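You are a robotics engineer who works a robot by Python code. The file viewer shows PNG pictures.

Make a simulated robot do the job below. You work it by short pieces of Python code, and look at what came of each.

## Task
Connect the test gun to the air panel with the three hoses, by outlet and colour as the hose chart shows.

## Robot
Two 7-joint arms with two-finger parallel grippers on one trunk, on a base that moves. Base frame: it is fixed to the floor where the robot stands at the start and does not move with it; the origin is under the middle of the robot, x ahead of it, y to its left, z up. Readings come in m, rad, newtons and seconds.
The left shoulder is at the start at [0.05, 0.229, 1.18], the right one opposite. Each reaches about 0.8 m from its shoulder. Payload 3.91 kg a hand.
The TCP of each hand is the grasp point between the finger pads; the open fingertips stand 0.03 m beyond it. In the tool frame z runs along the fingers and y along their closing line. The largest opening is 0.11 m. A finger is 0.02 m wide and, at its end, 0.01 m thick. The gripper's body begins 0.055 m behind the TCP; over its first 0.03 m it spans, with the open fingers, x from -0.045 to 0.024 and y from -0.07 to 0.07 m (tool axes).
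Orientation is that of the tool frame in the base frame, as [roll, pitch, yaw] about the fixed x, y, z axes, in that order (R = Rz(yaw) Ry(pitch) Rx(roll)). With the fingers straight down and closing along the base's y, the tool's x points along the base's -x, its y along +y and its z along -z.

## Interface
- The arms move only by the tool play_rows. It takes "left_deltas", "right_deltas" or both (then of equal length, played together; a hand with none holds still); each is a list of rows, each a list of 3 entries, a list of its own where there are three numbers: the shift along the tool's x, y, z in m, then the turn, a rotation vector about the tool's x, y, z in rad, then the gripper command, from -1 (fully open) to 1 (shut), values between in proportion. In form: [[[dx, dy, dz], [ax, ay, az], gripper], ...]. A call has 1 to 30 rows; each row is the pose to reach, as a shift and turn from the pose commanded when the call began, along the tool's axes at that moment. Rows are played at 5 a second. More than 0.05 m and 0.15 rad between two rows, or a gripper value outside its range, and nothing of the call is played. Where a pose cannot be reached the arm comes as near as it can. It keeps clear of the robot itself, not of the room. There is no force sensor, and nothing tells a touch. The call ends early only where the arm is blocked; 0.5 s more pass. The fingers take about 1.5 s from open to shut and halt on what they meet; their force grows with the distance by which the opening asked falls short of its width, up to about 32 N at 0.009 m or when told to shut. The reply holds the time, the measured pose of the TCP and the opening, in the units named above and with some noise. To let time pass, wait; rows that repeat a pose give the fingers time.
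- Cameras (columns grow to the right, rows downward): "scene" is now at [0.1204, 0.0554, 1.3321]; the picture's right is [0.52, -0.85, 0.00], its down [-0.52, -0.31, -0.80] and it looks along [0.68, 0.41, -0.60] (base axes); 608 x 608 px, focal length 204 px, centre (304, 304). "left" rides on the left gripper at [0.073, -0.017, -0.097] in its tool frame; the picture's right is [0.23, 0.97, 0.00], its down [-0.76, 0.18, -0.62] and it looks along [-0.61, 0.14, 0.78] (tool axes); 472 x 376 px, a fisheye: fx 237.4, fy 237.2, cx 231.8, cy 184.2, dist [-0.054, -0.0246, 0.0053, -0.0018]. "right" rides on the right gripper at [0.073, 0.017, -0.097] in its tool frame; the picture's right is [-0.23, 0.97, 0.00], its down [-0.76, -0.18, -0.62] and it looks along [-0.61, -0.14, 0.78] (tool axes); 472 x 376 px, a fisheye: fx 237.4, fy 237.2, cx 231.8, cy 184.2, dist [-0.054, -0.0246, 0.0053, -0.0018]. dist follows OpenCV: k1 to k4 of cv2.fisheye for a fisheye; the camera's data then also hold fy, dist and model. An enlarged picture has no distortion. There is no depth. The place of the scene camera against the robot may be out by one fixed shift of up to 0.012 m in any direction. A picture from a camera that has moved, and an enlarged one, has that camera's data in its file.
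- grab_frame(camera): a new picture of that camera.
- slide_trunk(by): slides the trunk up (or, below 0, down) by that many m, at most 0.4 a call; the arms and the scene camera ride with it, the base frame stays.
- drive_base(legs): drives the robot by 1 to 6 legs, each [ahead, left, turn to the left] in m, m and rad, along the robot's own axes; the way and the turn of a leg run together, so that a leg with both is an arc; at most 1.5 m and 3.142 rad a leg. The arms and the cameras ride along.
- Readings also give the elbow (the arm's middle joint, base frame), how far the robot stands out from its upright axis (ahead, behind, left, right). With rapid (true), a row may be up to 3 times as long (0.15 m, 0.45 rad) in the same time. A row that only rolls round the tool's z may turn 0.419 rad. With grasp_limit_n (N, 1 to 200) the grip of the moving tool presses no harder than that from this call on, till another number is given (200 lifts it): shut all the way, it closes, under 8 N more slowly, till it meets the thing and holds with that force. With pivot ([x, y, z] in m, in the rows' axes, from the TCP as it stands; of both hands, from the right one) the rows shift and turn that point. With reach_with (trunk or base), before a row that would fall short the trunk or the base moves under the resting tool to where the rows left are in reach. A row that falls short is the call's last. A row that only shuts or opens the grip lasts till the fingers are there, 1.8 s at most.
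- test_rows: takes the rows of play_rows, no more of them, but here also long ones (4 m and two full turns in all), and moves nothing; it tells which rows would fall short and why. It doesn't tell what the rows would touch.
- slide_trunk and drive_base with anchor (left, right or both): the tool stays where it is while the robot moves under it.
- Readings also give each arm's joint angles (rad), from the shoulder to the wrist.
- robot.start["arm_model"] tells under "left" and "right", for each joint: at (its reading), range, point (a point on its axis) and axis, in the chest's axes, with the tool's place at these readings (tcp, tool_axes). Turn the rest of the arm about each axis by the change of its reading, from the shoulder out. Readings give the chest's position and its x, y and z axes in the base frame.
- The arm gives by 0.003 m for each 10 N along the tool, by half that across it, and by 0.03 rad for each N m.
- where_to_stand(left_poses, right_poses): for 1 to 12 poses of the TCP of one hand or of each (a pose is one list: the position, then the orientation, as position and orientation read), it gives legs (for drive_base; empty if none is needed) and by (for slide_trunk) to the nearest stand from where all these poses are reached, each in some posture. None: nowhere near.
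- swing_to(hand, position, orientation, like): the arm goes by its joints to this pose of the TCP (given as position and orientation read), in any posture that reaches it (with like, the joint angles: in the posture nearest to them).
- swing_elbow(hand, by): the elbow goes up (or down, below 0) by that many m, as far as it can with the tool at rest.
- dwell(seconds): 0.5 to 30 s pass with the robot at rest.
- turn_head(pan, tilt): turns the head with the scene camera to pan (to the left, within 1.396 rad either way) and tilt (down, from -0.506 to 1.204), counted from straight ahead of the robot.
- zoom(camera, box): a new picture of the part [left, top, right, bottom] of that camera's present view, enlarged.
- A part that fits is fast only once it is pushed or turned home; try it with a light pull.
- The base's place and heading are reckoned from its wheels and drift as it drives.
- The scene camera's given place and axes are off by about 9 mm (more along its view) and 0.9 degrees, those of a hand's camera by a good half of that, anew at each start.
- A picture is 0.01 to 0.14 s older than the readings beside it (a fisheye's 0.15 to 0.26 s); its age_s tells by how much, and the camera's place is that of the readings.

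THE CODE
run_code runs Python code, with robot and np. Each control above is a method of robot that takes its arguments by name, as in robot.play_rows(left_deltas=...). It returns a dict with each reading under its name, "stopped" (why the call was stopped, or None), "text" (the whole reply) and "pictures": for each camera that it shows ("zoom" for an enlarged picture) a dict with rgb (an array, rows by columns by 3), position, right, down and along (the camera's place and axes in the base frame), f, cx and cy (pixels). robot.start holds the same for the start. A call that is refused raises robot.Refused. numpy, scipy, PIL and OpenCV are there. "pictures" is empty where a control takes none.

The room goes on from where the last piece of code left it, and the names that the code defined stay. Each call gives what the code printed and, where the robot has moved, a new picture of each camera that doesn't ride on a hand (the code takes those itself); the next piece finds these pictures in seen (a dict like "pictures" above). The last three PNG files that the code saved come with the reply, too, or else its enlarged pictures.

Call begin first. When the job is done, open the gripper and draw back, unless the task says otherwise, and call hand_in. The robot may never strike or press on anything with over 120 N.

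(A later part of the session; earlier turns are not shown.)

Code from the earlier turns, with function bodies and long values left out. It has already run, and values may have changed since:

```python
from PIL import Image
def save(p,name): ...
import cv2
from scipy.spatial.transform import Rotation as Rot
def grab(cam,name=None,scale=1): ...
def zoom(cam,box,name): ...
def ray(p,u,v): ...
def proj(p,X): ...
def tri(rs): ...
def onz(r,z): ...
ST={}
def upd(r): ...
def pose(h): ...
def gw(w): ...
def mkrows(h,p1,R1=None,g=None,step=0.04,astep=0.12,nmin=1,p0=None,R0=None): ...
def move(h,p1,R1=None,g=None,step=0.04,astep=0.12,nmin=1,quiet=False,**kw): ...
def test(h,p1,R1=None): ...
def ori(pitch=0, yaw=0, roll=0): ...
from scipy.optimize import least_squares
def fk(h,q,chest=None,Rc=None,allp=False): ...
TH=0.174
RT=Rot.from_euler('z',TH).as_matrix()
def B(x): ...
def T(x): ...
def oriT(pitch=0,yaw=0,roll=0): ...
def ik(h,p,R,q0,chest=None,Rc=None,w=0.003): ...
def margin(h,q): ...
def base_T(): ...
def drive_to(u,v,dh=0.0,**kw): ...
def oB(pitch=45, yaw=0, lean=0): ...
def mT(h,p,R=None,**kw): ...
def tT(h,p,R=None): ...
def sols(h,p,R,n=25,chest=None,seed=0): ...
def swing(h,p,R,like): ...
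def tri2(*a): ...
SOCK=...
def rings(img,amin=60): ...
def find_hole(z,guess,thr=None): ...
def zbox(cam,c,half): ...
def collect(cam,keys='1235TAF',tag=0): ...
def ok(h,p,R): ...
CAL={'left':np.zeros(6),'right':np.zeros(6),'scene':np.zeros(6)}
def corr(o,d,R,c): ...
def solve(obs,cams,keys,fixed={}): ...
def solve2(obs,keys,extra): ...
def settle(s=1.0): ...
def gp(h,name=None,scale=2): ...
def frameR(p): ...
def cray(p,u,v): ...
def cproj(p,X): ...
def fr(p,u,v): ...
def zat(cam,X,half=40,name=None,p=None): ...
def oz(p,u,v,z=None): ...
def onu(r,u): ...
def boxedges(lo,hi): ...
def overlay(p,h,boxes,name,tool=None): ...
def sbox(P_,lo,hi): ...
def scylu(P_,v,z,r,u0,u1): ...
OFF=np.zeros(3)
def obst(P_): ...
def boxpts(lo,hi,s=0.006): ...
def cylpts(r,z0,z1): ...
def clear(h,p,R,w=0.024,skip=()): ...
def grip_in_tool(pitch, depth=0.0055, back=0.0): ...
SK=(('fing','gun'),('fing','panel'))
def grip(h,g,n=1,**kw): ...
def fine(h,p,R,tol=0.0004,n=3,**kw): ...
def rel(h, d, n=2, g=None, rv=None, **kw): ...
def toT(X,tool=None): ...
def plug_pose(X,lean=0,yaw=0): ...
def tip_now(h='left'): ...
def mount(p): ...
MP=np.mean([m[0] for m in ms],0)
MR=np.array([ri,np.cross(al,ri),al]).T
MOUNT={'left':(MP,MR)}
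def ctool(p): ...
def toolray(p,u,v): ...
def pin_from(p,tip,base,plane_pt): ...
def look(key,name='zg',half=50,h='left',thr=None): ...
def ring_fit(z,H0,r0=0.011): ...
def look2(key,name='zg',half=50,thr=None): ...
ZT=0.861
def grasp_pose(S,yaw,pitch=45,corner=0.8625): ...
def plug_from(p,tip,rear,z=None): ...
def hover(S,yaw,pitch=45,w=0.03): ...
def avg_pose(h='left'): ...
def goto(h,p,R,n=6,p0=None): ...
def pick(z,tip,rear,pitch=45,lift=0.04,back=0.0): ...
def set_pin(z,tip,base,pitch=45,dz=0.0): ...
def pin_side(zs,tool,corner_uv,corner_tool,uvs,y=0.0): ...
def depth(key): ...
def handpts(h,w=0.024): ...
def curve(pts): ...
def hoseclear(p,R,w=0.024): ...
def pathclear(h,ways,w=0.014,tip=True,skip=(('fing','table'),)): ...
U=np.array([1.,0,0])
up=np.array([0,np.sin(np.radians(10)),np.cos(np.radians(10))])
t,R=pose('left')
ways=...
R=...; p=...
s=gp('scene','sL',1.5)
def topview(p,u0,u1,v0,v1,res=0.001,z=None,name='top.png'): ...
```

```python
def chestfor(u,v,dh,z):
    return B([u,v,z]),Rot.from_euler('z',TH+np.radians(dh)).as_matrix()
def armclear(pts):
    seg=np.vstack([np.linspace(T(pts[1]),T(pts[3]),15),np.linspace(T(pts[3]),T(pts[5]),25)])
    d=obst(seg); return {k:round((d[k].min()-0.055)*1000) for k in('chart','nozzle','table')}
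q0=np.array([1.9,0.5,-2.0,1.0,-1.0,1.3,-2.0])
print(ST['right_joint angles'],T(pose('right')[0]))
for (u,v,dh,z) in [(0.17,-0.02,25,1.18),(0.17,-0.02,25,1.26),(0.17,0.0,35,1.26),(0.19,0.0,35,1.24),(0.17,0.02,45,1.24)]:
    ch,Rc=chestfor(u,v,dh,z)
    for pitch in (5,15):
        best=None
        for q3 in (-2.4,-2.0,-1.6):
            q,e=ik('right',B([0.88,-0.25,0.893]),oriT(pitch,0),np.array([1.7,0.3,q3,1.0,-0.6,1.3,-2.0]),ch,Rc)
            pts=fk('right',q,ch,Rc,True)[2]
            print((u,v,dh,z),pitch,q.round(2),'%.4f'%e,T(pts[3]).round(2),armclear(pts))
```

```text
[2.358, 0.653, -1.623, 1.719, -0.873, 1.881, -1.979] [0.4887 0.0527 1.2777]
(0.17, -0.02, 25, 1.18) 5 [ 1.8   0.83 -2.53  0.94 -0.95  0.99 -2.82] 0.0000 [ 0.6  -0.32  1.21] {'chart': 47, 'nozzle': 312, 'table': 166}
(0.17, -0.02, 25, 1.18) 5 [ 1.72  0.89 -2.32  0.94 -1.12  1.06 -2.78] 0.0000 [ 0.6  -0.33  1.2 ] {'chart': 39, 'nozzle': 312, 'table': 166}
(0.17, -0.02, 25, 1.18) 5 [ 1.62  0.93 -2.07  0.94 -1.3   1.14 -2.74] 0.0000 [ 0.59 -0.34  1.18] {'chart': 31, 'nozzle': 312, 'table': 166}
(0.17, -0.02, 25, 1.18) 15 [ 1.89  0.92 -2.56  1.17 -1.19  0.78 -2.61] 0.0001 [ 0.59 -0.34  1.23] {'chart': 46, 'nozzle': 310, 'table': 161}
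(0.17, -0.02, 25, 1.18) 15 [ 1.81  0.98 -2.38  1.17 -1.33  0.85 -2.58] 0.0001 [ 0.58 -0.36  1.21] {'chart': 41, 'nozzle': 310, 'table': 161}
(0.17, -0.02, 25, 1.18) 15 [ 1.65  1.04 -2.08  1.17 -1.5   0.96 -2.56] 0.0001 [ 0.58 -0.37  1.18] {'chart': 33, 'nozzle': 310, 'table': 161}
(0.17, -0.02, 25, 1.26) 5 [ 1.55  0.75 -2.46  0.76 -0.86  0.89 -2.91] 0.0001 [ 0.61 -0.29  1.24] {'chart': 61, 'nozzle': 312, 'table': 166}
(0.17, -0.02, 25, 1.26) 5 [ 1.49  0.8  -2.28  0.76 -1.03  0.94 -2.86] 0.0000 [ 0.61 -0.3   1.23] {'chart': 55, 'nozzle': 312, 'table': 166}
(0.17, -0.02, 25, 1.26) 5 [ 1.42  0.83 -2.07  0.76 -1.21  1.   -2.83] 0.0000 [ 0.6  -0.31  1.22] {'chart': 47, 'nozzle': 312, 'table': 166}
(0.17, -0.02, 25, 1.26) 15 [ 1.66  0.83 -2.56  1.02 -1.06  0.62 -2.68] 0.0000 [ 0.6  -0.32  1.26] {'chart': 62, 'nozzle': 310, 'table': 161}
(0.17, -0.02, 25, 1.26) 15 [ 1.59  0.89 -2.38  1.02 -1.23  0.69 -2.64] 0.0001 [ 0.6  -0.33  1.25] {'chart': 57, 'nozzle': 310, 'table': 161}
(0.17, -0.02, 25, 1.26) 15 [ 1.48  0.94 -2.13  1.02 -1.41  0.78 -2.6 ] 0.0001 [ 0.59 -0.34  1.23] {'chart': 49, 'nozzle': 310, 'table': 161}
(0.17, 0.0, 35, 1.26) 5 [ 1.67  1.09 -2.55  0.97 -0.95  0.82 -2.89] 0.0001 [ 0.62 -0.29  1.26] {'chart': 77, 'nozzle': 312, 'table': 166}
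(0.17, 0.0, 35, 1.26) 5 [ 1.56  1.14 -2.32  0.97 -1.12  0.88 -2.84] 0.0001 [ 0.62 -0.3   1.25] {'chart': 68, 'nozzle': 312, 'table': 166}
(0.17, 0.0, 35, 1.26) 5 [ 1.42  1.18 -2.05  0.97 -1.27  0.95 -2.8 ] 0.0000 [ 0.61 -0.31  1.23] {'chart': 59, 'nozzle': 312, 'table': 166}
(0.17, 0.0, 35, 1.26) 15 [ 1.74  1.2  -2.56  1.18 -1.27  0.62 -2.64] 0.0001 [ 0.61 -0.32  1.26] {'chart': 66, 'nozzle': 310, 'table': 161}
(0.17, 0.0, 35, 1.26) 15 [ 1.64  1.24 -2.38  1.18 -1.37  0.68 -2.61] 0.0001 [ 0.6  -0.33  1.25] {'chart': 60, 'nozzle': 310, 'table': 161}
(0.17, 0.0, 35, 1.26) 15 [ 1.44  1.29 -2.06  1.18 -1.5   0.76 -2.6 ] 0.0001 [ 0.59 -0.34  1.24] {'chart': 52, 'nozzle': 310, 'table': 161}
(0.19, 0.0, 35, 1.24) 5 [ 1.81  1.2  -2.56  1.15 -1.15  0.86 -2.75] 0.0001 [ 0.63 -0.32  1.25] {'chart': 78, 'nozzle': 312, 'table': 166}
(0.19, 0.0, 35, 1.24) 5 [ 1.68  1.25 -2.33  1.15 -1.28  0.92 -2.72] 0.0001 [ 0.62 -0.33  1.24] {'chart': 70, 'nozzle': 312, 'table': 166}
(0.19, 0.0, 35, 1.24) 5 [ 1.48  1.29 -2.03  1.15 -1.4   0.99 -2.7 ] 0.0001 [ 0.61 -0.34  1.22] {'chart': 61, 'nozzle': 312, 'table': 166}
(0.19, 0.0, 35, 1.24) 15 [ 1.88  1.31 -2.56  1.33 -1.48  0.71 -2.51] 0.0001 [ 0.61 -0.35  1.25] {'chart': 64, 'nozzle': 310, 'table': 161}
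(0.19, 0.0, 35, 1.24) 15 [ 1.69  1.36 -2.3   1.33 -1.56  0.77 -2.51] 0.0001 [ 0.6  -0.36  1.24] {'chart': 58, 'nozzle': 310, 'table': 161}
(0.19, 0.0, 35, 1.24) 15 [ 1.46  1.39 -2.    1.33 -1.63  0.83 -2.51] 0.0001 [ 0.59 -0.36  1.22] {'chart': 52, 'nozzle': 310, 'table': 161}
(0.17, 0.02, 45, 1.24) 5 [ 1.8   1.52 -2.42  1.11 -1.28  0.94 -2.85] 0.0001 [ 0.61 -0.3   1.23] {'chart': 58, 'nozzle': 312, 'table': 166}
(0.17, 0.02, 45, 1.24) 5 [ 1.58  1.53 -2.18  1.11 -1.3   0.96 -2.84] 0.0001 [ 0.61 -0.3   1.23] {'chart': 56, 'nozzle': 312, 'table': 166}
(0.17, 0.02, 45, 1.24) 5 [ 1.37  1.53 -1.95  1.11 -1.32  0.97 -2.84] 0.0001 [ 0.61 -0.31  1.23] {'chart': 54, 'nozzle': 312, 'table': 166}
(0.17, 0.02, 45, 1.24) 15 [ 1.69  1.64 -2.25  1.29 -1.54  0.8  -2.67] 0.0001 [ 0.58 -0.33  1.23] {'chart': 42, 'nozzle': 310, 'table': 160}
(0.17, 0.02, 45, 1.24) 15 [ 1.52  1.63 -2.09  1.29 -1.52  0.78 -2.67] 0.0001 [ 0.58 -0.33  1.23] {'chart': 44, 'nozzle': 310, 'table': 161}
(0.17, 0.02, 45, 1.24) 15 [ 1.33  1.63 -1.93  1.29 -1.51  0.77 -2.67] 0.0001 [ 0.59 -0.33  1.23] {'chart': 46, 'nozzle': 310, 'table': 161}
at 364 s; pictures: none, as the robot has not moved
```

```python
p=T(pose('right')[0])
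for rl in (90,179):
    if ok('right',[0.50,0.0,1.24],oriT(10 if rl>90 else 0,0,rl)): mT('right',[0.50,0.0,1.24],oriT(10 if rl>90 else 0,0,rl))
r=upd(robot.slide_trunk(by=0.08)); print(ST['chest position'],ST['trunk travel left (down, up)'])
drive_to(0.13,0.0)
r=upd(robot.drive_base(legs=[[0,0,float(np.radians(30))]])); print(base_T())
drive_to(0.165,0.0,np.radians(30))
upd(robot.turn_head(pan=-0.55,tilt=0.65)); settle(); print(T(pose('right')[0]),T(pose('left')[0]))
```

```text
right T [ 0.4992 -0.0007  1.2414] err [-0.0008 -0.0007  0.0014] aerr 0.006 w 0.11 elbowT [ 0.3187 -0.2324  1.3722] q [2.532, 0.784, -1.963, 1.82, -0.86, 1.735, -0.606]
right T [0.5006 0.001  1.2401] err [0.0006 0.001  0.0001] aerr 0.006 w 0.11 elbowT [ 0.2937 -0.2396  1.3819] q [2.649, 0.813, -2.039, 1.939, -0.948, 1.59, 0.967]
[0.093, 0.2206, 1.2599] [-0.483, 0.02]
base [ 0.1234  0.0103 -0.001 ] [0.1205, 0.0307, 1.2602]
(np.float64(0.12468478479547186), np.float64(0.009253887858995849), 0.5189999999999999)
base [0.1645 0.0027 0.518 ] [0.1632, 0.0272, 1.2608]
[0.5865 0.0089 1.3193] [0.337  0.4417 1.4121]
at 380 s; pictures: scene
```

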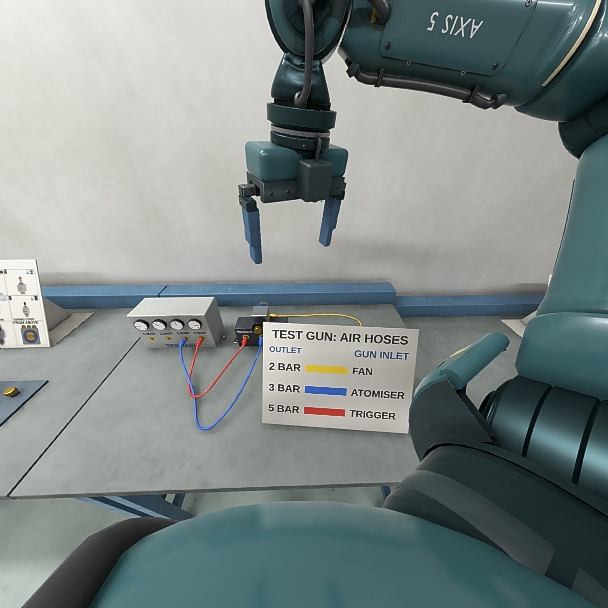

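```python
def drift(keys='12'):
    s=gp('scene'); out=[]
    for k in keys:
        z=zat('scene',SOCK[k]+OFF,40,p=s); b=find_hole(z,cproj(z,SOCK[k]+OFF))
        if b is None: print(k,'none'); continue
        H=onz(cray(z,*b[1]),SOCK[k][2]); print(k,H,((H-SOCK[k])*1000).round(1)); out.append(H-SOCK[k])
    return out
drift()
s=gp('scene'); print('chart TL',onz(cray(s,263.5,322.5),1.092),'TR',onz(cray(s,419,328),1.092),'BL',onz(cray(s,262.5,423),0.863),'BR',onz(cray(s,407,433),0.863))
if ok('right',[0.82,-0.2,1.25],oB(25,0)):
    mT('right',[0.82,-0.2,1.25],oB(25,0)); settle(); rv=gp('right','rv')
```

```text
1 [0.7807 0.4967 0.9101] [ 1.2 -4.4  0. ]
2 [0.7812 0.4424 0.9095] [ 1.7 -4.   0. ]
chart TL [0.649  0.0873 1.092 ] TR [ 0.6208 -0.2691  1.092 ] BL [0.5249 0.1005 0.863 ] BR [ 0.4919 -0.2556  0.863 ]
right T [ 0.8208 -0.1997  1.2494] err [ 0.0008  0.0003 -0.0006] aerr 0.008 w 0.11 elbowT [ 0.5264 -0.3947  1.3367] q [2.457, 1.292, -2.136, 1.62, -1.644, 1.543, 0.764]
at 384 s; pictures: scene, rv.png
```

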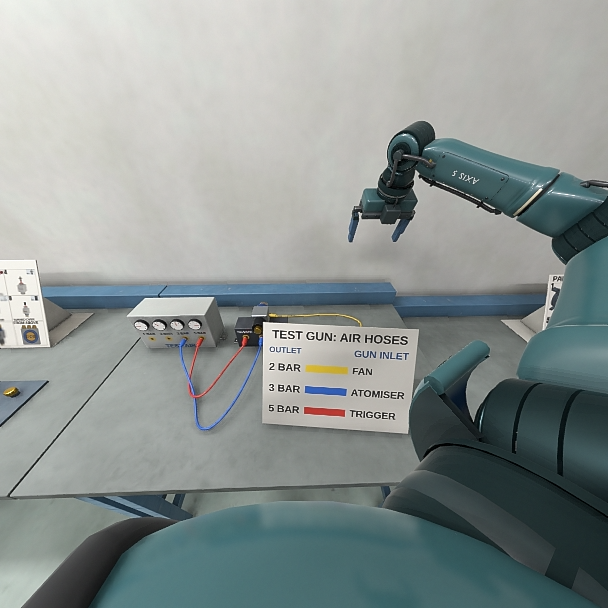

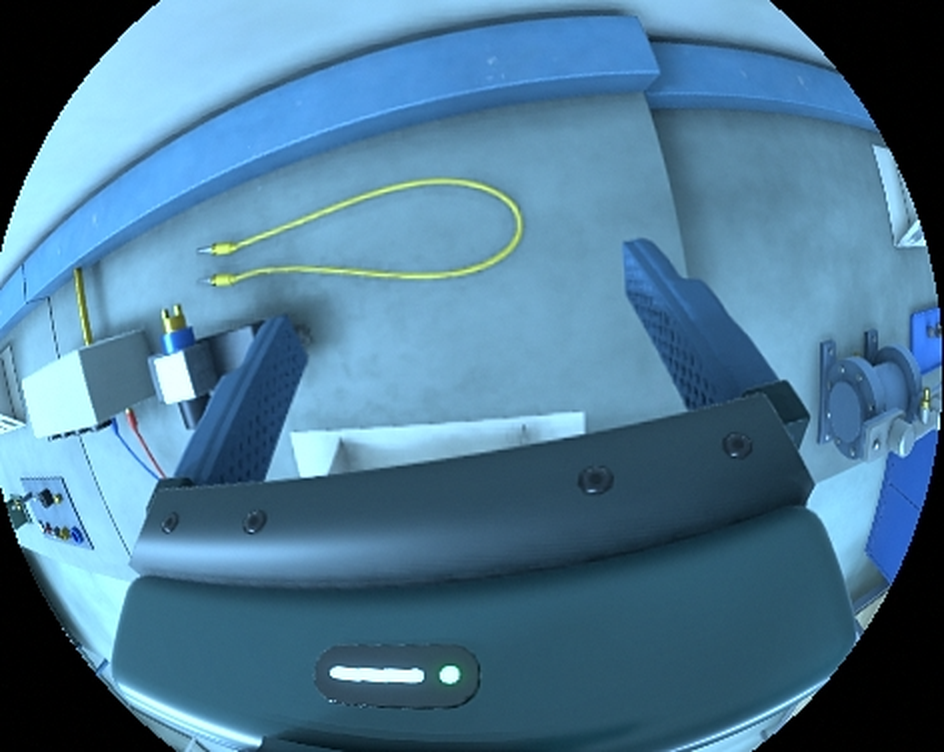

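```python
OFF=np.array([0.0,-0.004,0.0])
topview(rv,0.62,1.12,-0.45,0.3,0.0008,0.864)
pts=[(232,247),(280,226),(340,202),(400,186),(440,181),(480,186),(510,202),(521,225),(512,250),(480,268),(430,276),(370,275),(300,269),(235,277)]
Q=np.array([onz(fr(rv,*p),0.864) for p in pts]); L=np.r_[0,np.cumsum(np.linalg.norm(np.diff(Q,axis=0),axis=1))]
for q,l in zip(Q,L): print(q,round(l,3))
def mountr(p):
    t,R=p['tool']; return R.T@(p['position']-t),R.T@np.array([p['right'],p['down'],p['along']]).T
print(mountr(rv))
z1=zoom('right',[120,145,180,205],'z1'); z2=zoom('right',[290,105,350,165],'z2')
for z in(z1,z2): z['cam']='right'; z['tool']=pose('right')
```

```text
[0.9333 0.1075 0.864 ] 0.0
[0.9377 0.0338 0.864 ] 0.074
[ 0.9434 -0.0462  0.864 ] 0.154
[ 0.9428 -0.1169  0.864 ] 0.225
[ 0.9378 -0.1606  0.864 ] 0.269
[ 0.9231 -0.2011  0.864 ] 0.312
[ 0.8997 -0.2286  0.864 ] 0.348
[ 0.8731 -0.235   0.864 ] 0.375
[ 0.8484 -0.2204  0.864 ] 0.404
[ 0.8357 -0.1834  0.864 ] 0.443
[ 0.8379 -0.1292  0.864 ] 0.497
[ 0.8534 -0.0637  0.864 ] 0.565
[0.8805 0.0186 0.864 ] 0.651
[0.8952 0.1115 0.864 ] 0.745
(array([ 0.072 ,  0.0181, -0.0966]), array([[-0.227 , -0.7615, -0.6072],
       [ 0.9739, -0.1774, -0.1415],
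       [ 0.0001, -0.6235,  0.7818]]))
at 384 s; pictures: top.png, z1.png, z2.png
```

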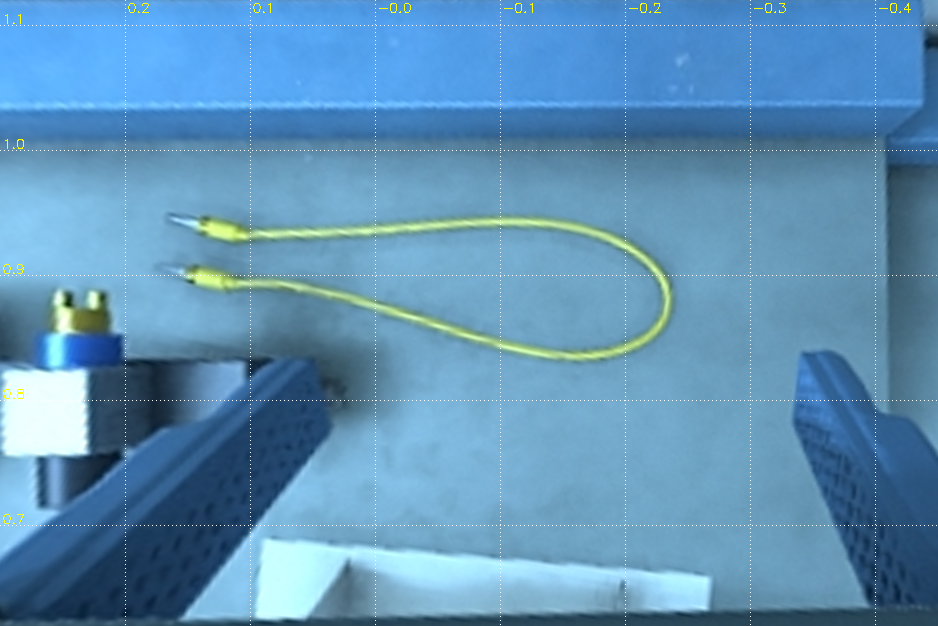

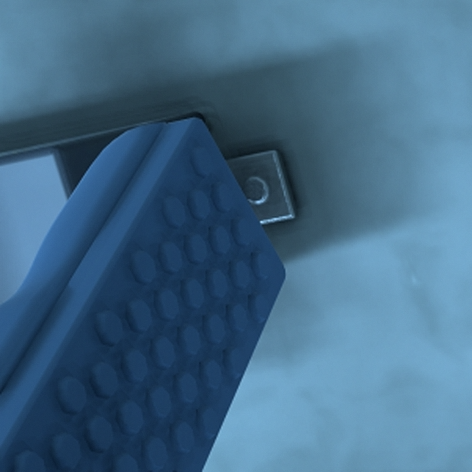

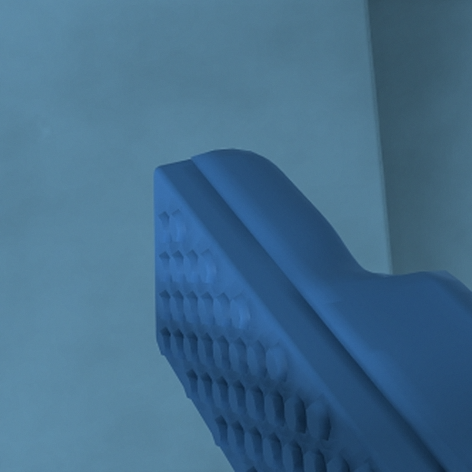

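```python
MOUNT['right']=(MP*[1,-1,1],np.array([[-MR[0,0],MR[0,1],MR[0,2]],[MR[1,0],-MR[1,1],-MR[1,2]],[-MR[2,0],MR[2,1],MR[2,2]]])); print(MOUNT['right'])
def resr(c):
    CAL['right']=c; r=[]
    for z,uv,X in [(z1,(203,116),(0.0097,-0.056,0.03)),(z1,(287,272),(-0.0097,-0.056,0.03)),(z2,(155,168),(0.0097,0.056,0.03)),(z2,(157,345),(-0.0097,0.056,0.03))]:
        o,d=toolray(z,*uv); v=np.array(X)-o; r+=list((v-d*(v@d))*1000)
    return np.r_[r,c[:3]/0.004*0.3,c[3:]/0.006*0.3]
s_=least_squares(resr,np.zeros(6),x_scale=0.001); CAL['right']=s_.x; print(s_.x,np.abs(s_.fun[:12]).max())
M=onz(fr(rv,521,225),0.864); print(M)
Ry=oB(10,0)
def tcp_for(M,R,corner):
    Rt=RT.T@R; p=np.array([M[0],M[1],0])-Rt@np.array([-0.003,0,0.028]); p[2]=corner-(Rt@np.array([-0.01,0,0.03]))[2]; return p
py=tcp_for(M,Ry,0.8615); print(py,clear('right',py,Ry,0.04)[:4])
if ok('right',py+[0,0,0.2],Ry):
    mT('right',py+[0,0,0.2],Ry,g=gw(0.04))
    pts=fk('right',ST['right_joint angles'],allp=True)[2]; print(armclear(pts))
    r=upd(robot.swing_elbow(hand='right',by=0.04)); print(ST['right_joint angles'],T(ST['right_elbow']))
    ok('right',py,Ry)
```

```text
(array([ 0.0733,  0.0172, -0.0971]), array([[-0.2265, -0.7614, -0.6074],
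       [ 0.974 , -0.1764, -0.1421],
       [ 0.0011, -0.6238,  0.7816]]))
[ 0.0006  0.0033 -0.003  -0.0034  0.0008  0.0038] 0.19820327694031192
[ 0.8728 -0.2393  0.864 ]
[ 0.8709 -0.2393  0.8928] [(0.0005, 'fing', 'table'), (0.0821, 'body', 'table'), (0.0829, 'cam', 'rail'), (0.1084, 'wrist', 'chartback')]
right T [ 0.872  -0.2418  1.0951] err [ 0.0011 -0.0025  0.0023] aerr 0.003 w 0.0397 elbowT [ 0.5644 -0.3643  1.3061] q [2.023, 1.203, -2.15, 1.225, -1.452, 1.328, 0.501]
{'chart': 158, 'nozzle': 390, 'table': 360}
[2.243, 1.119, -2.522, 1.229, -1.274, 1.211, 0.476] [ 0.5658 -0.3529  1.3355]
at 386 s; pictures: scene
```

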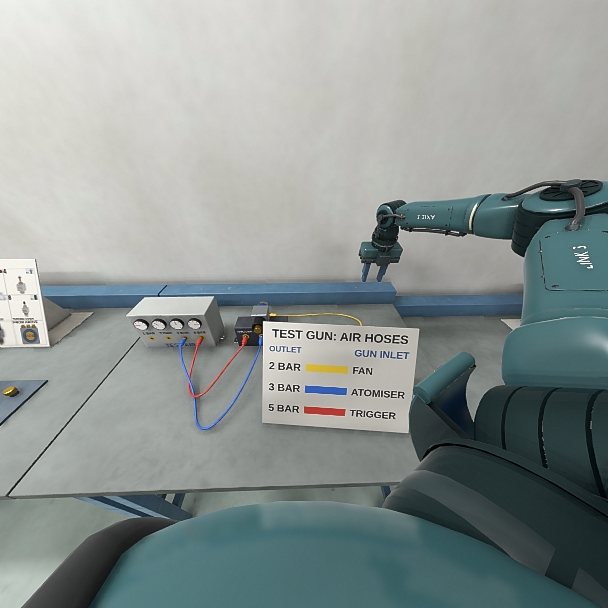

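```python
for dz in (0.12,0.07,0.035):
    mT('right',py+[0,0,dz],Ry,step=0.02); pts=fk('right',ST['right_joint angles'],allp=True)[2]; c=armclear(pts); print(c)
    if c['chart']<60:
        r=upd(robot.swing_elbow(hand='right',by=0.04)); print(armclear(fk('right',ST['right_joint angles'],allp=True)[2]))
settle(); zr=zat('right',M,70,'zr'); zs=zat('scene',[0.68,-0.27,1.12],70,'zs')
```

```text
right T [ 0.8702 -0.2392  1.0086] err [-0.0007  0.0001 -0.0042] aerr 0.003 w 0.0397 elbowT [ 0.5745 -0.3536  1.2868] q [1.857, 1.176, -2.229, 1.215, -1.412, 1.093, 0.515]
{'chart': 116, 'nozzle': 339, 'table': 281}
right T [ 0.8712 -0.2394  0.964 ] err [ 0.0003 -0.0001  0.0012] aerr 0.003 w 0.0397 elbowT [ 0.5799 -0.3445  1.2651] q [1.71, 1.15, -2.178, 1.166, -1.405, 1.004, 0.506]
{'chart': 88, 'nozzle': 318, 'table': 235}
right T [ 0.8711 -0.2394  0.9307] err [ 0.0002 -0.0001  0.0029] aerr 0.009 w 0.0397 elbowT [ 0.5877 -0.3344  1.2517] q [1.611, 1.108, -2.173, 1.11, -1.381, 0.927, 0.496]
{'chart': 69, 'nozzle': 304, 'table': 201}
at 391 s; pictures: scene, zr.png, zs.png
```

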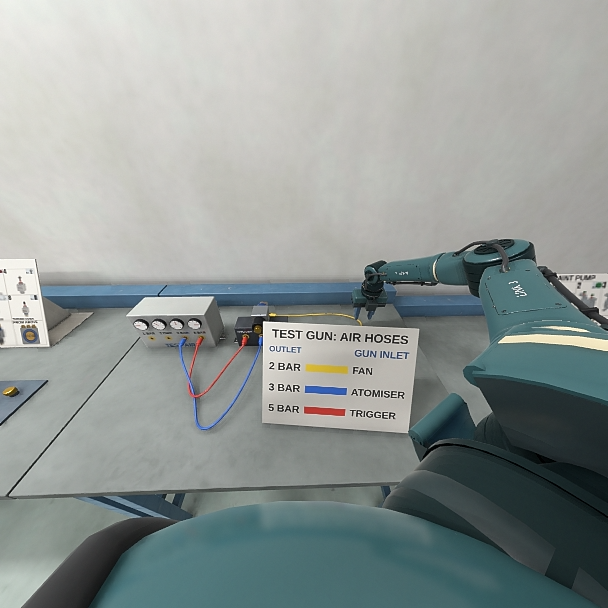

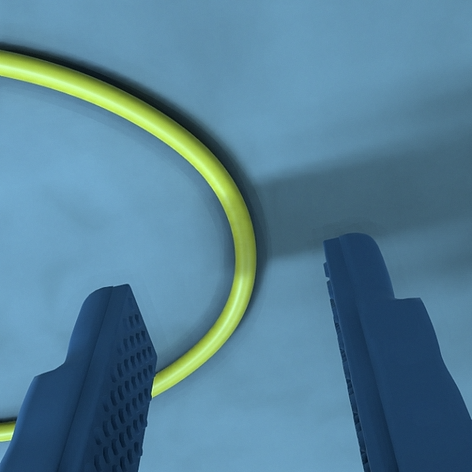

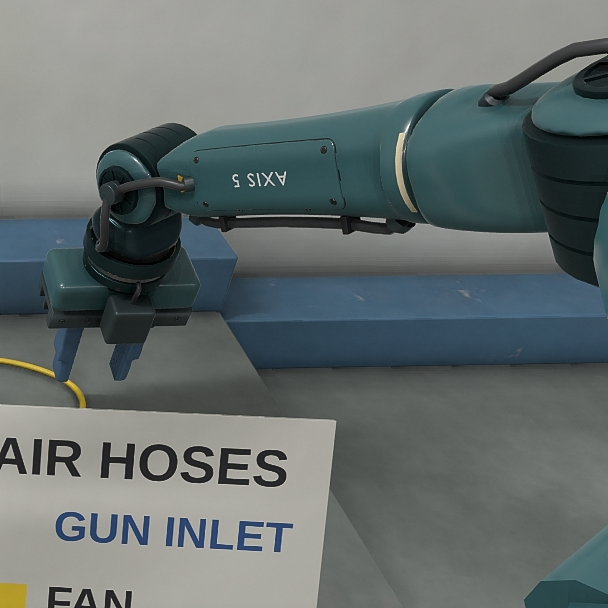

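```python
for uv in [(218,178),(238,212),(245,260),(238,302),(215,342)]: print(onz(cray(zr,*uv),0.864))
M=onz(cray(zr,244,245),0.864)
py=tcp_for(M,Ry,0.8615); print(py)
goto('right',py+[0,0,0.006],Ry,6)
t,R0=avg_pose('right'); rel('right',[0,0,py[2]-T(t)[2]],4); settle(0.5); t,R0=avg_pose('right'); print('at grasp err mm',((T(t)-py)*1000).round(2))
print(armclear(fk('right',ST['right_joint angles'],allp=True)[2]))
zr=zat('right',M,50,'zr0')
grip('right',1.0); settle(0.5); zr=zat('right',M,50,'zr')
```

```text
[ 0.8947 -0.239   0.864 ]
[ 0.8854 -0.2419  0.864 ]
[ 0.8728 -0.2407  0.864 ]
[ 0.8618 -0.2361  0.864 ]
[ 0.8517 -0.227   0.864 ]
[ 0.8749 -0.2414  0.8928]
goto err mm [-0.31  0.02 -1.15] aerr 0.0016
at grasp err mm [ 0.12 -0.04 -0.47]
{'chart': 49, 'nozzle': 298, 'table': 164}
right width 0.0049
at 396 s; pictures: scene, zr0.png, zr.png
```

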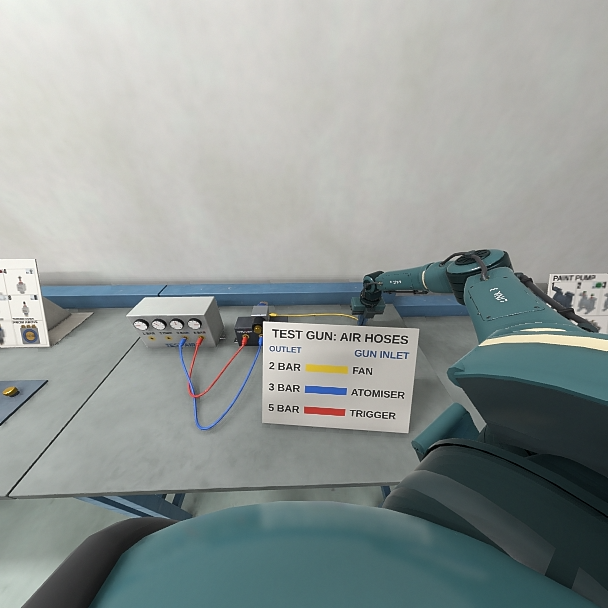

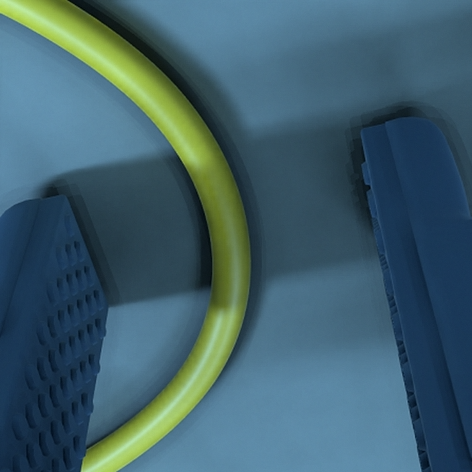

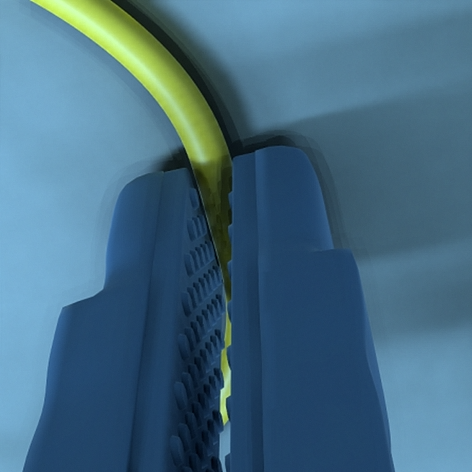

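```python
rel('right',[0,0,0.06],10); settle(0.5); print(ST['right_gripper_width'])
if ST['right_gripper_width']>0.003:
    mT('right',[0.875,-0.24,1.10],oB(12,0),step=0.01); 
    mT('right',[0.87,-0.22,1.22],oB(18,0),step=0.008); settle(); rv=gp('right','rv')
    zs=zat('scene',[0.87,-0.1,1.05],80,'zs')
```

```text
0.0049
right T [ 0.8746 -0.24    1.1001] err [-0.0004 -0.      0.0001] aerr 0.002 w 0.0048 elbowT [ 0.5637 -0.3676  1.3008] q [1.981, 1.225, -2.066, 1.248, -1.511, 1.33, 0.518]
right T [ 0.8692 -0.2193  1.2204] err [-0.0008  0.0007  0.0004] aerr 0.002 w 0.0048 elbowT [ 0.5594 -0.3661  1.328 ] q [2.166, 1.196, -1.946, 1.286, -1.59, 1.543, 0.567]
at 407 s; pictures: scene, rv.png, zs.png
```

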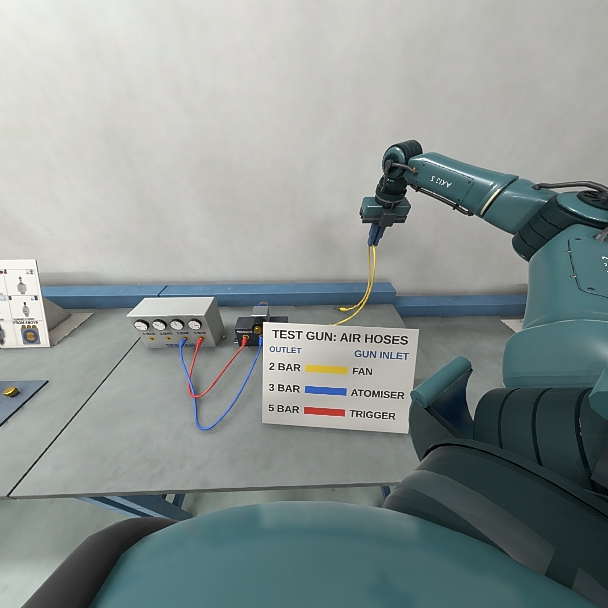

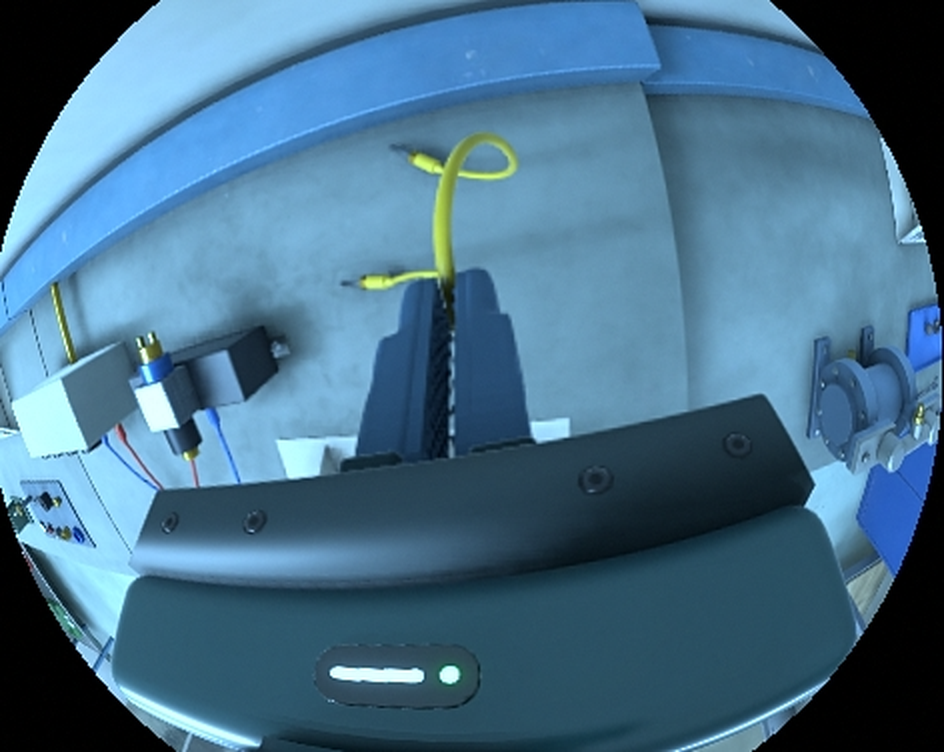

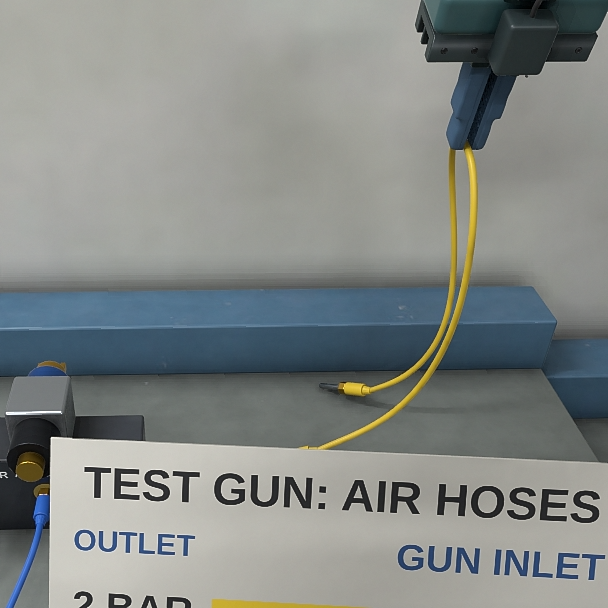

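```python
for p,a in [([0.86,-0.19,1.34],25),([0.85,-0.17,1.46],35),([0.83,-0.15,1.58],48)]:
    if not ok('right',p,oB(a,0)): break
    mT('right',p,oB(a,0),step=0.007,astep=0.03)
upd(robot.turn_head(pan=-0.55,tilt=0.35)); settle(2); rv=gp('right','rv')
zs=zat('scene',[0.84,-0.12,1.28],130,'zs')
```

```text
right T [ 0.8609 -0.1899  1.3409] err [0.0009 0.0001 0.0009] aerr 0.004 w 0.0048 elbowT [ 0.5587 -0.3385  1.3741] q [2.344, 1.051, -1.897, 1.204, -1.607, 1.681, 0.583]
right T [ 0.8501 -0.1722  1.4596] err [ 0.0001 -0.0022 -0.0004] aerr 0.007 w 0.0048 elbowT [ 0.5494 -0.3052  1.425 ] q [2.484, 0.881, -1.85, 1.045, -1.669, 1.724, 0.541]
right T [ 0.8302 -0.1496  1.5796] err [ 0.0002  0.0004 -0.0004] aerr 0.004 w 0.0048 elbowT [ 0.527  -0.255   1.4776] q [2.588, 0.654, -1.798, 0.777, -1.758, 1.696, 0.429]
at 425 s; pictures: scene, rv.png, zs.png
```

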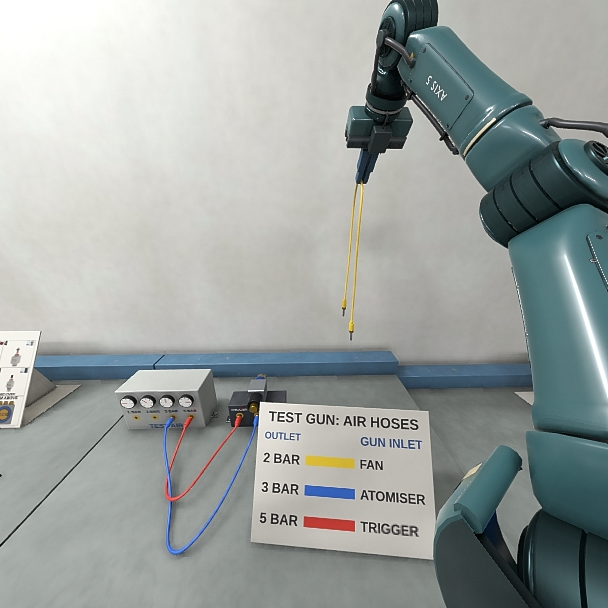

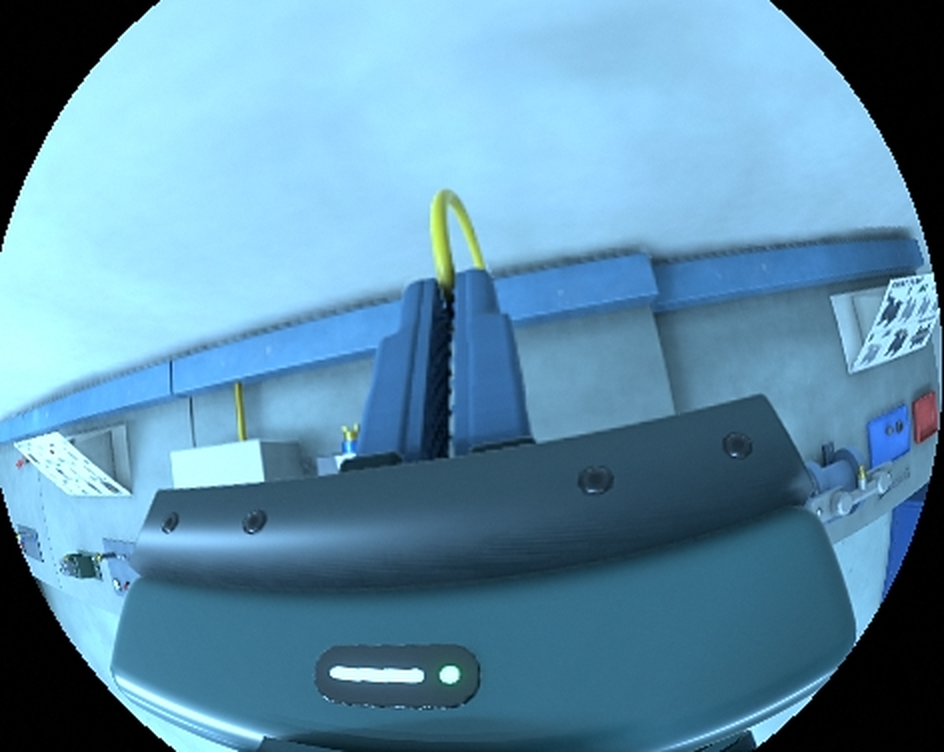

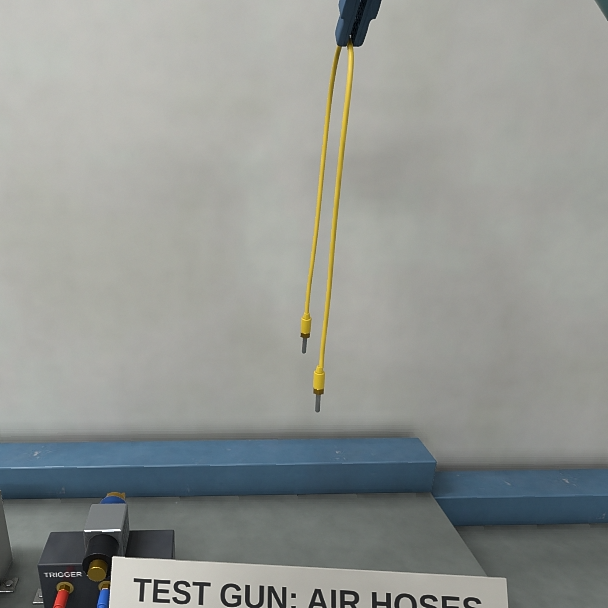

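```python
print('tips',onu(cray(zs,318,411),0.80),onu(cray(zs,304,352),0.90))
dh=np.radians(30)
drive_to(0.16,0.22,dh); settle(1); print(ST['right_gripper_width'],T(pose('right')[0]))
drive_to(0.05,0.32,dh); settle(1); print(ST['right_gripper_width'],T(pose('right')[0]))
```

```text
tips [ 0.8    -0.1362  1.1587] [ 0.9    -0.1377  1.1936]
base [0.1569 0.2168 0.514 ] [0.118, 0.2422, 1.2601]
0.0048 [0.823  0.0692 1.5812]
base [0.0497 0.3208 0.514 ] [-0.0037, 0.3246, 1.2592]
0.0048 [0.7159 0.1676 1.5809]
at 434 s; pictures: scene
```

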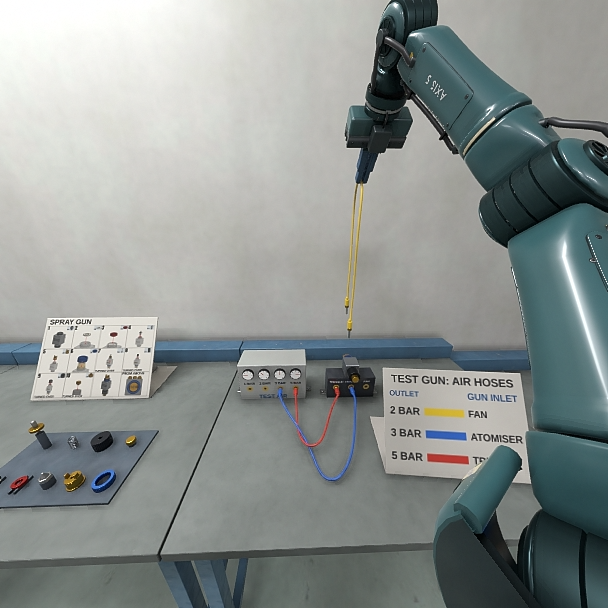

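```python
drive_to(0.05,0.68,dh); upd(robot.turn_head(pan=-0.7,tilt=0.55)); settle(1); print(ST['right_gripper_width'],T(pose('right')[0]))
OFF=np.zeros(3); drift()
q=np.array(ST['right_joint angles'])
for p,a in [([0.54,0.41,1.45],25),([0.53,0.40,1.31],15),([0.62,0.55,1.12],15),([0.70,0.68,0.97],20),([0.745,0.755,0.90],25)]:
    q,e=ik('right',B(p),oB(a,-28),q); print(p,q.round(2),'%.4f'%e,T(fk('right',q,allp=True)[2][3]))
```

```text
base [0.0456 0.6866 0.504 ] [-0.0687, 0.6835, 1.2605]
0.0048 [0.7151 0.5295 1.5804]
1 [0.7795 0.4974 0.9101] [ 0.  -3.8  0. ]
2 [0.7796 0.4423 0.9095] [ 0.1 -4.1  0. ]
[0.54, 0.41, 1.45] [ 2.96  1.05 -2.25  1.48 -1.48  2.    1.13] 0.0823 [0.3701 0.3026 1.424 ]
[0.53, 0.4, 1.31] [ 2.96  1.38 -2.36  1.86 -1.47  2.    1.34] 0.0715 [0.3757 0.2593 1.3296]
[0.62, 0.55, 1.12] [ 2.41  1.16 -2.44  1.94 -1.58  1.41  1.65] 0.0000 [0.43   0.315  1.3512]
[0.7, 0.68, 0.97] [ 1.79  0.61 -2.34  1.39 -1.63  1.04  1.81] 0.0001 [0.5122 0.4903 1.3063]
[0.745, 0.755, 0.9] [ 1.48  0.26 -2.28  0.78 -1.58  1.    1.68] 0.0001 [0.5006 0.5985 1.2227]
at 444 s; pictures: scene, 862_zoom.png, 863_zoom.png
```

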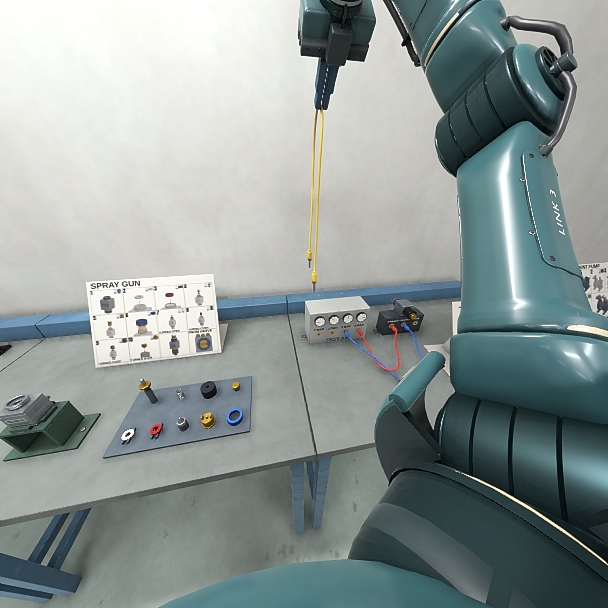

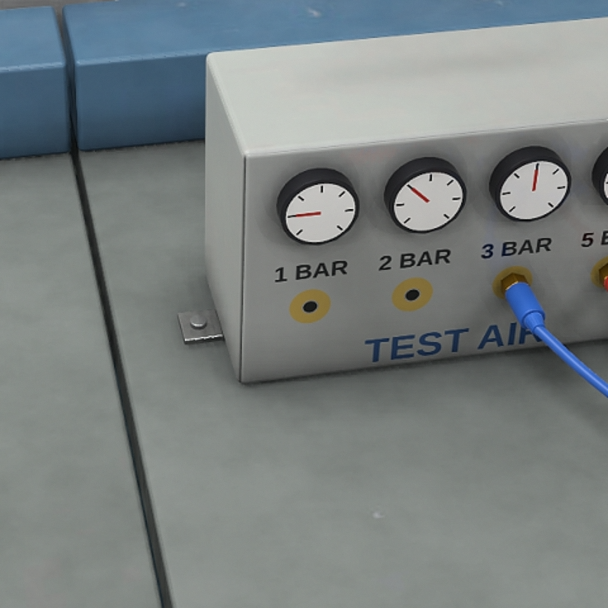

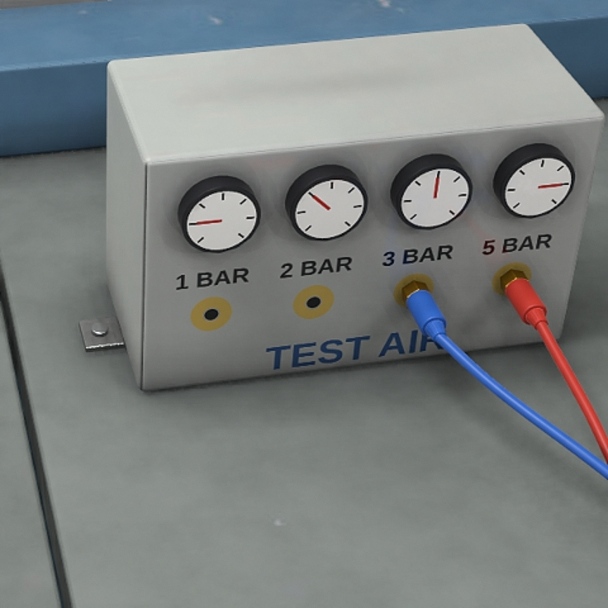

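```python
OFF=np.array([0,-0.004,0.0])
q=np.array(ST['right_joint angles'])
for p,a in [([0.60,0.44,1.45],48),([0.545,0.40,1.33],40),([0.62,0.55,1.12],25),([0.70,0.68,0.97],20),([0.745,0.755,0.90],25)]:
    q,e=ik('right',B(p),oB(a,-25),q); print(p,q.round(2),'%.4f'%e,T(fk('right',q,allp=True)[2][3]))
if ok('right',[0.60,0.44,1.47],oB(48,-20)):
    mT('right',[0.60,0.44,1.47],oB(48,-20),step=0.007,astep=0.03)
    if ok('right',[0.545,0.41,1.35],oB(40,-25)): mT('right',[0.545,0.41,1.35],oB(40,-25),step=0.006,astep=0.03)
settle(2)
lv=gp('left','lv')
```

```text
[0.6, 0.44, 1.45] [ 2.96  1.17 -2.13  1.78 -1.84  2.    1.12] 0.0036 [0.3718 0.2841 1.3949]
[0.545, 0.4, 1.33] [ 2.96  1.53 -2.21  2.09 -1.91  2.    1.19] 0.0571 [0.3702 0.2479 1.2866]
[0.62, 0.55, 1.12] [ 2.32  1.21 -2.34  2.05 -1.81  1.47  1.73] 0.0001 [0.4312 0.31   1.3357]
[0.7, 0.68, 0.97] [ 1.73  0.67 -2.22  1.4  -1.72  1.1   1.76] 0.0001 [0.5127 0.4757 1.2908]
[0.745, 0.755, 0.9] [ 1.46  0.31 -2.18  0.82 -1.69  1.02  1.65] 0.0001 [0.503  0.5869 1.2171]
right T [0.6001 0.4398 1.4696] err [ 0.0001 -0.0002 -0.0004] aerr 0.006 w 0.0048 elbowT [0.3776 0.2867 1.3913] q [2.883, 1.164, -1.977, 1.724, -1.85, 2.019, 1.009]
  not ok [0.545, 0.41, 1.35] right hand would fall short: row 1, 2, 3 (row 1: joint 1, 6 at its end (1 is at the shoulder); short by 0.028 m and 0.035 rad; another posture of the arm reaches the last pose; with reach_with the robot looks for a place from which the rows are in reach)
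at 455 s; pictures: scene, lv.png
```

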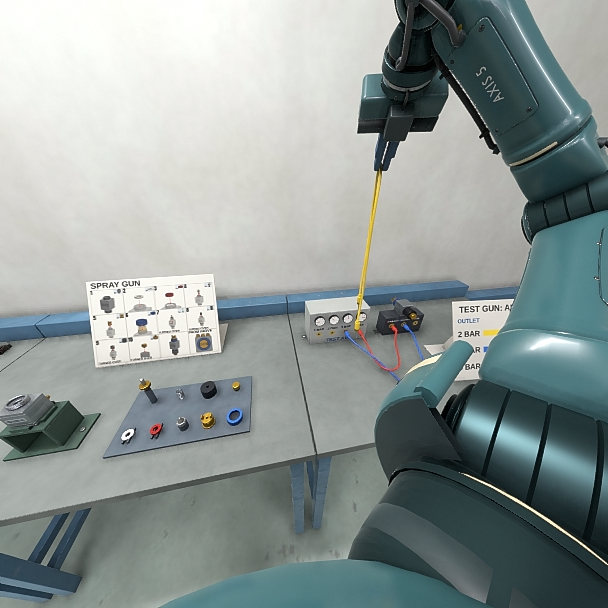

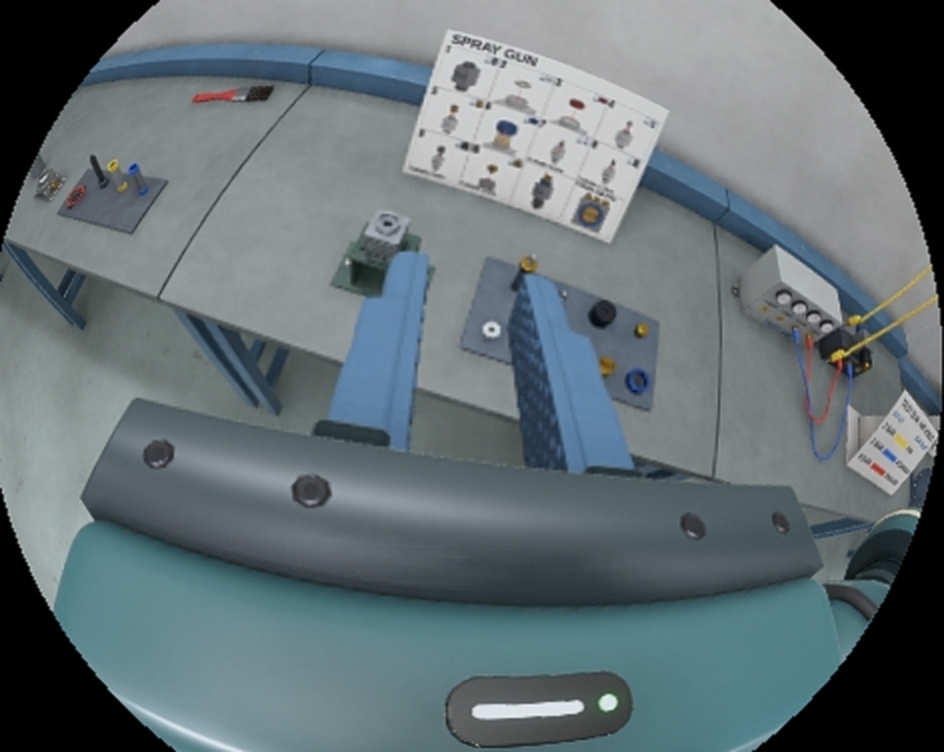

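```python
s=gp('scene')
print(tri([cray(s,361,302),fr(lv,854,320)]),tri([cray(s,357.5,326),fr(lv,839,356)]))
def plan(stand,ways):
    ch,Rc=chestfor(*stand); q=np.array(ST['right_joint angles'])
    for p,a,y in ways:
        q,e=ik('right',B(p),oB(a,y),q,ch,Rc); print(p,q.round(2),'%.4f'%e)
W=[([0.53,0.41,1.45],48,-20),([0.53,0.41,1.29],32,-25),([0.56,0.46,1.25],28,-25),([0.63,0.57,1.12],22,-25),([0.69,0.66,1.0],25,-25),([0.745,0.755,0.90],35,-25)]
plan((-0.04,0.66,29,1.26),W); print(); plan((-0.02,0.70,29,1.26),W)
```

```text
(array([0.7047, 0.383 , 1.096 ]), [0.007, 0.007]) (array([0.6206, 0.4276, 1.0659]), [0.0052, 0.0052])
[0.53, 0.41, 1.45] [ 2.85  1.21 -2.01  1.73 -1.89  1.96  1.  ] 0.0000
[0.53, 0.41, 1.29] [ 2.71  1.44 -2.14  1.94 -1.82  1.93  1.24] 0.0000
[0.56, 0.46, 1.25] [ 2.54  1.29 -2.18  1.86 -1.74  1.75  1.36] 0.0000
[0.63, 0.57, 1.12] [ 2.06  0.93 -2.17  1.53 -1.67  1.36  1.51] 0.0000
[0.69, 0.66, 1.0] [ 1.68  0.55 -2.14  1.02 -1.68  1.12  1.52] 0.0001
[0.745, 0.755, 0.9] [ 1.28  0.03 -2.07  0.13 -1.74  0.92  1.34] 0.0361

[0.53, 0.41, 1.45] [ 2.96  1.3  -2.03  1.76 -1.93  2.    0.9 ] 0.0080
[0.53, 0.41, 1.29] [ 1.46  1.6  -0.79  2.   -1.87  2.    1.12] 0.0036
[0.56, 0.46, 1.25] [ 1.41  1.44 -0.85  1.93 -1.91  1.99  1.23] 0.0000
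[0.63, 0.57, 1.12] [ 1.24  1.1  -1.01  1.67 -2.09  1.78  1.36] 0.0000
[0.69, 0.66, 1.0] [ 1.16  0.74 -1.16  1.24 -2.32  1.51  1.39] 0.0000
[0.745, 0.755, 0.9] [ 1.21  0.08 -1.3   0.15 -2.48  0.99  1.29] 0.0048
at 458 s; pictures: none, as the robot has not moved
```

```python
drive_to(-0.06,0.68,np.radians(29)); p=T(pose('right')[0]); print(p)
if ok('right',[p[0]+0.005,p[1],1.33],oB(34,-25)): mT('right',[p[0]+0.005,p[1],1.33],oB(34,-25),step=0.006,astep=0.02)
settle(4); lv=gp('left','lv'); s=gp('scene'); zs=zat('scene',[0.55,0.42,0.95],70,'zs',p=s)
```

```text
base [-0.0549  0.6803  0.509 ] [-0.1705, 0.6578, 1.2591]
[0.4957 0.4335 1.4699]
right T [0.5009 0.433  1.3296] err [ 0.0002 -0.0005 -0.0004] aerr 0.009 w 0.0048 elbowT [0.2812 0.2572 1.3252] q [2.761, 1.384, -2.086, 1.934, -1.782, 2.0, 1.237]
at 472 s; pictures: scene, lv.png, zs.png
```

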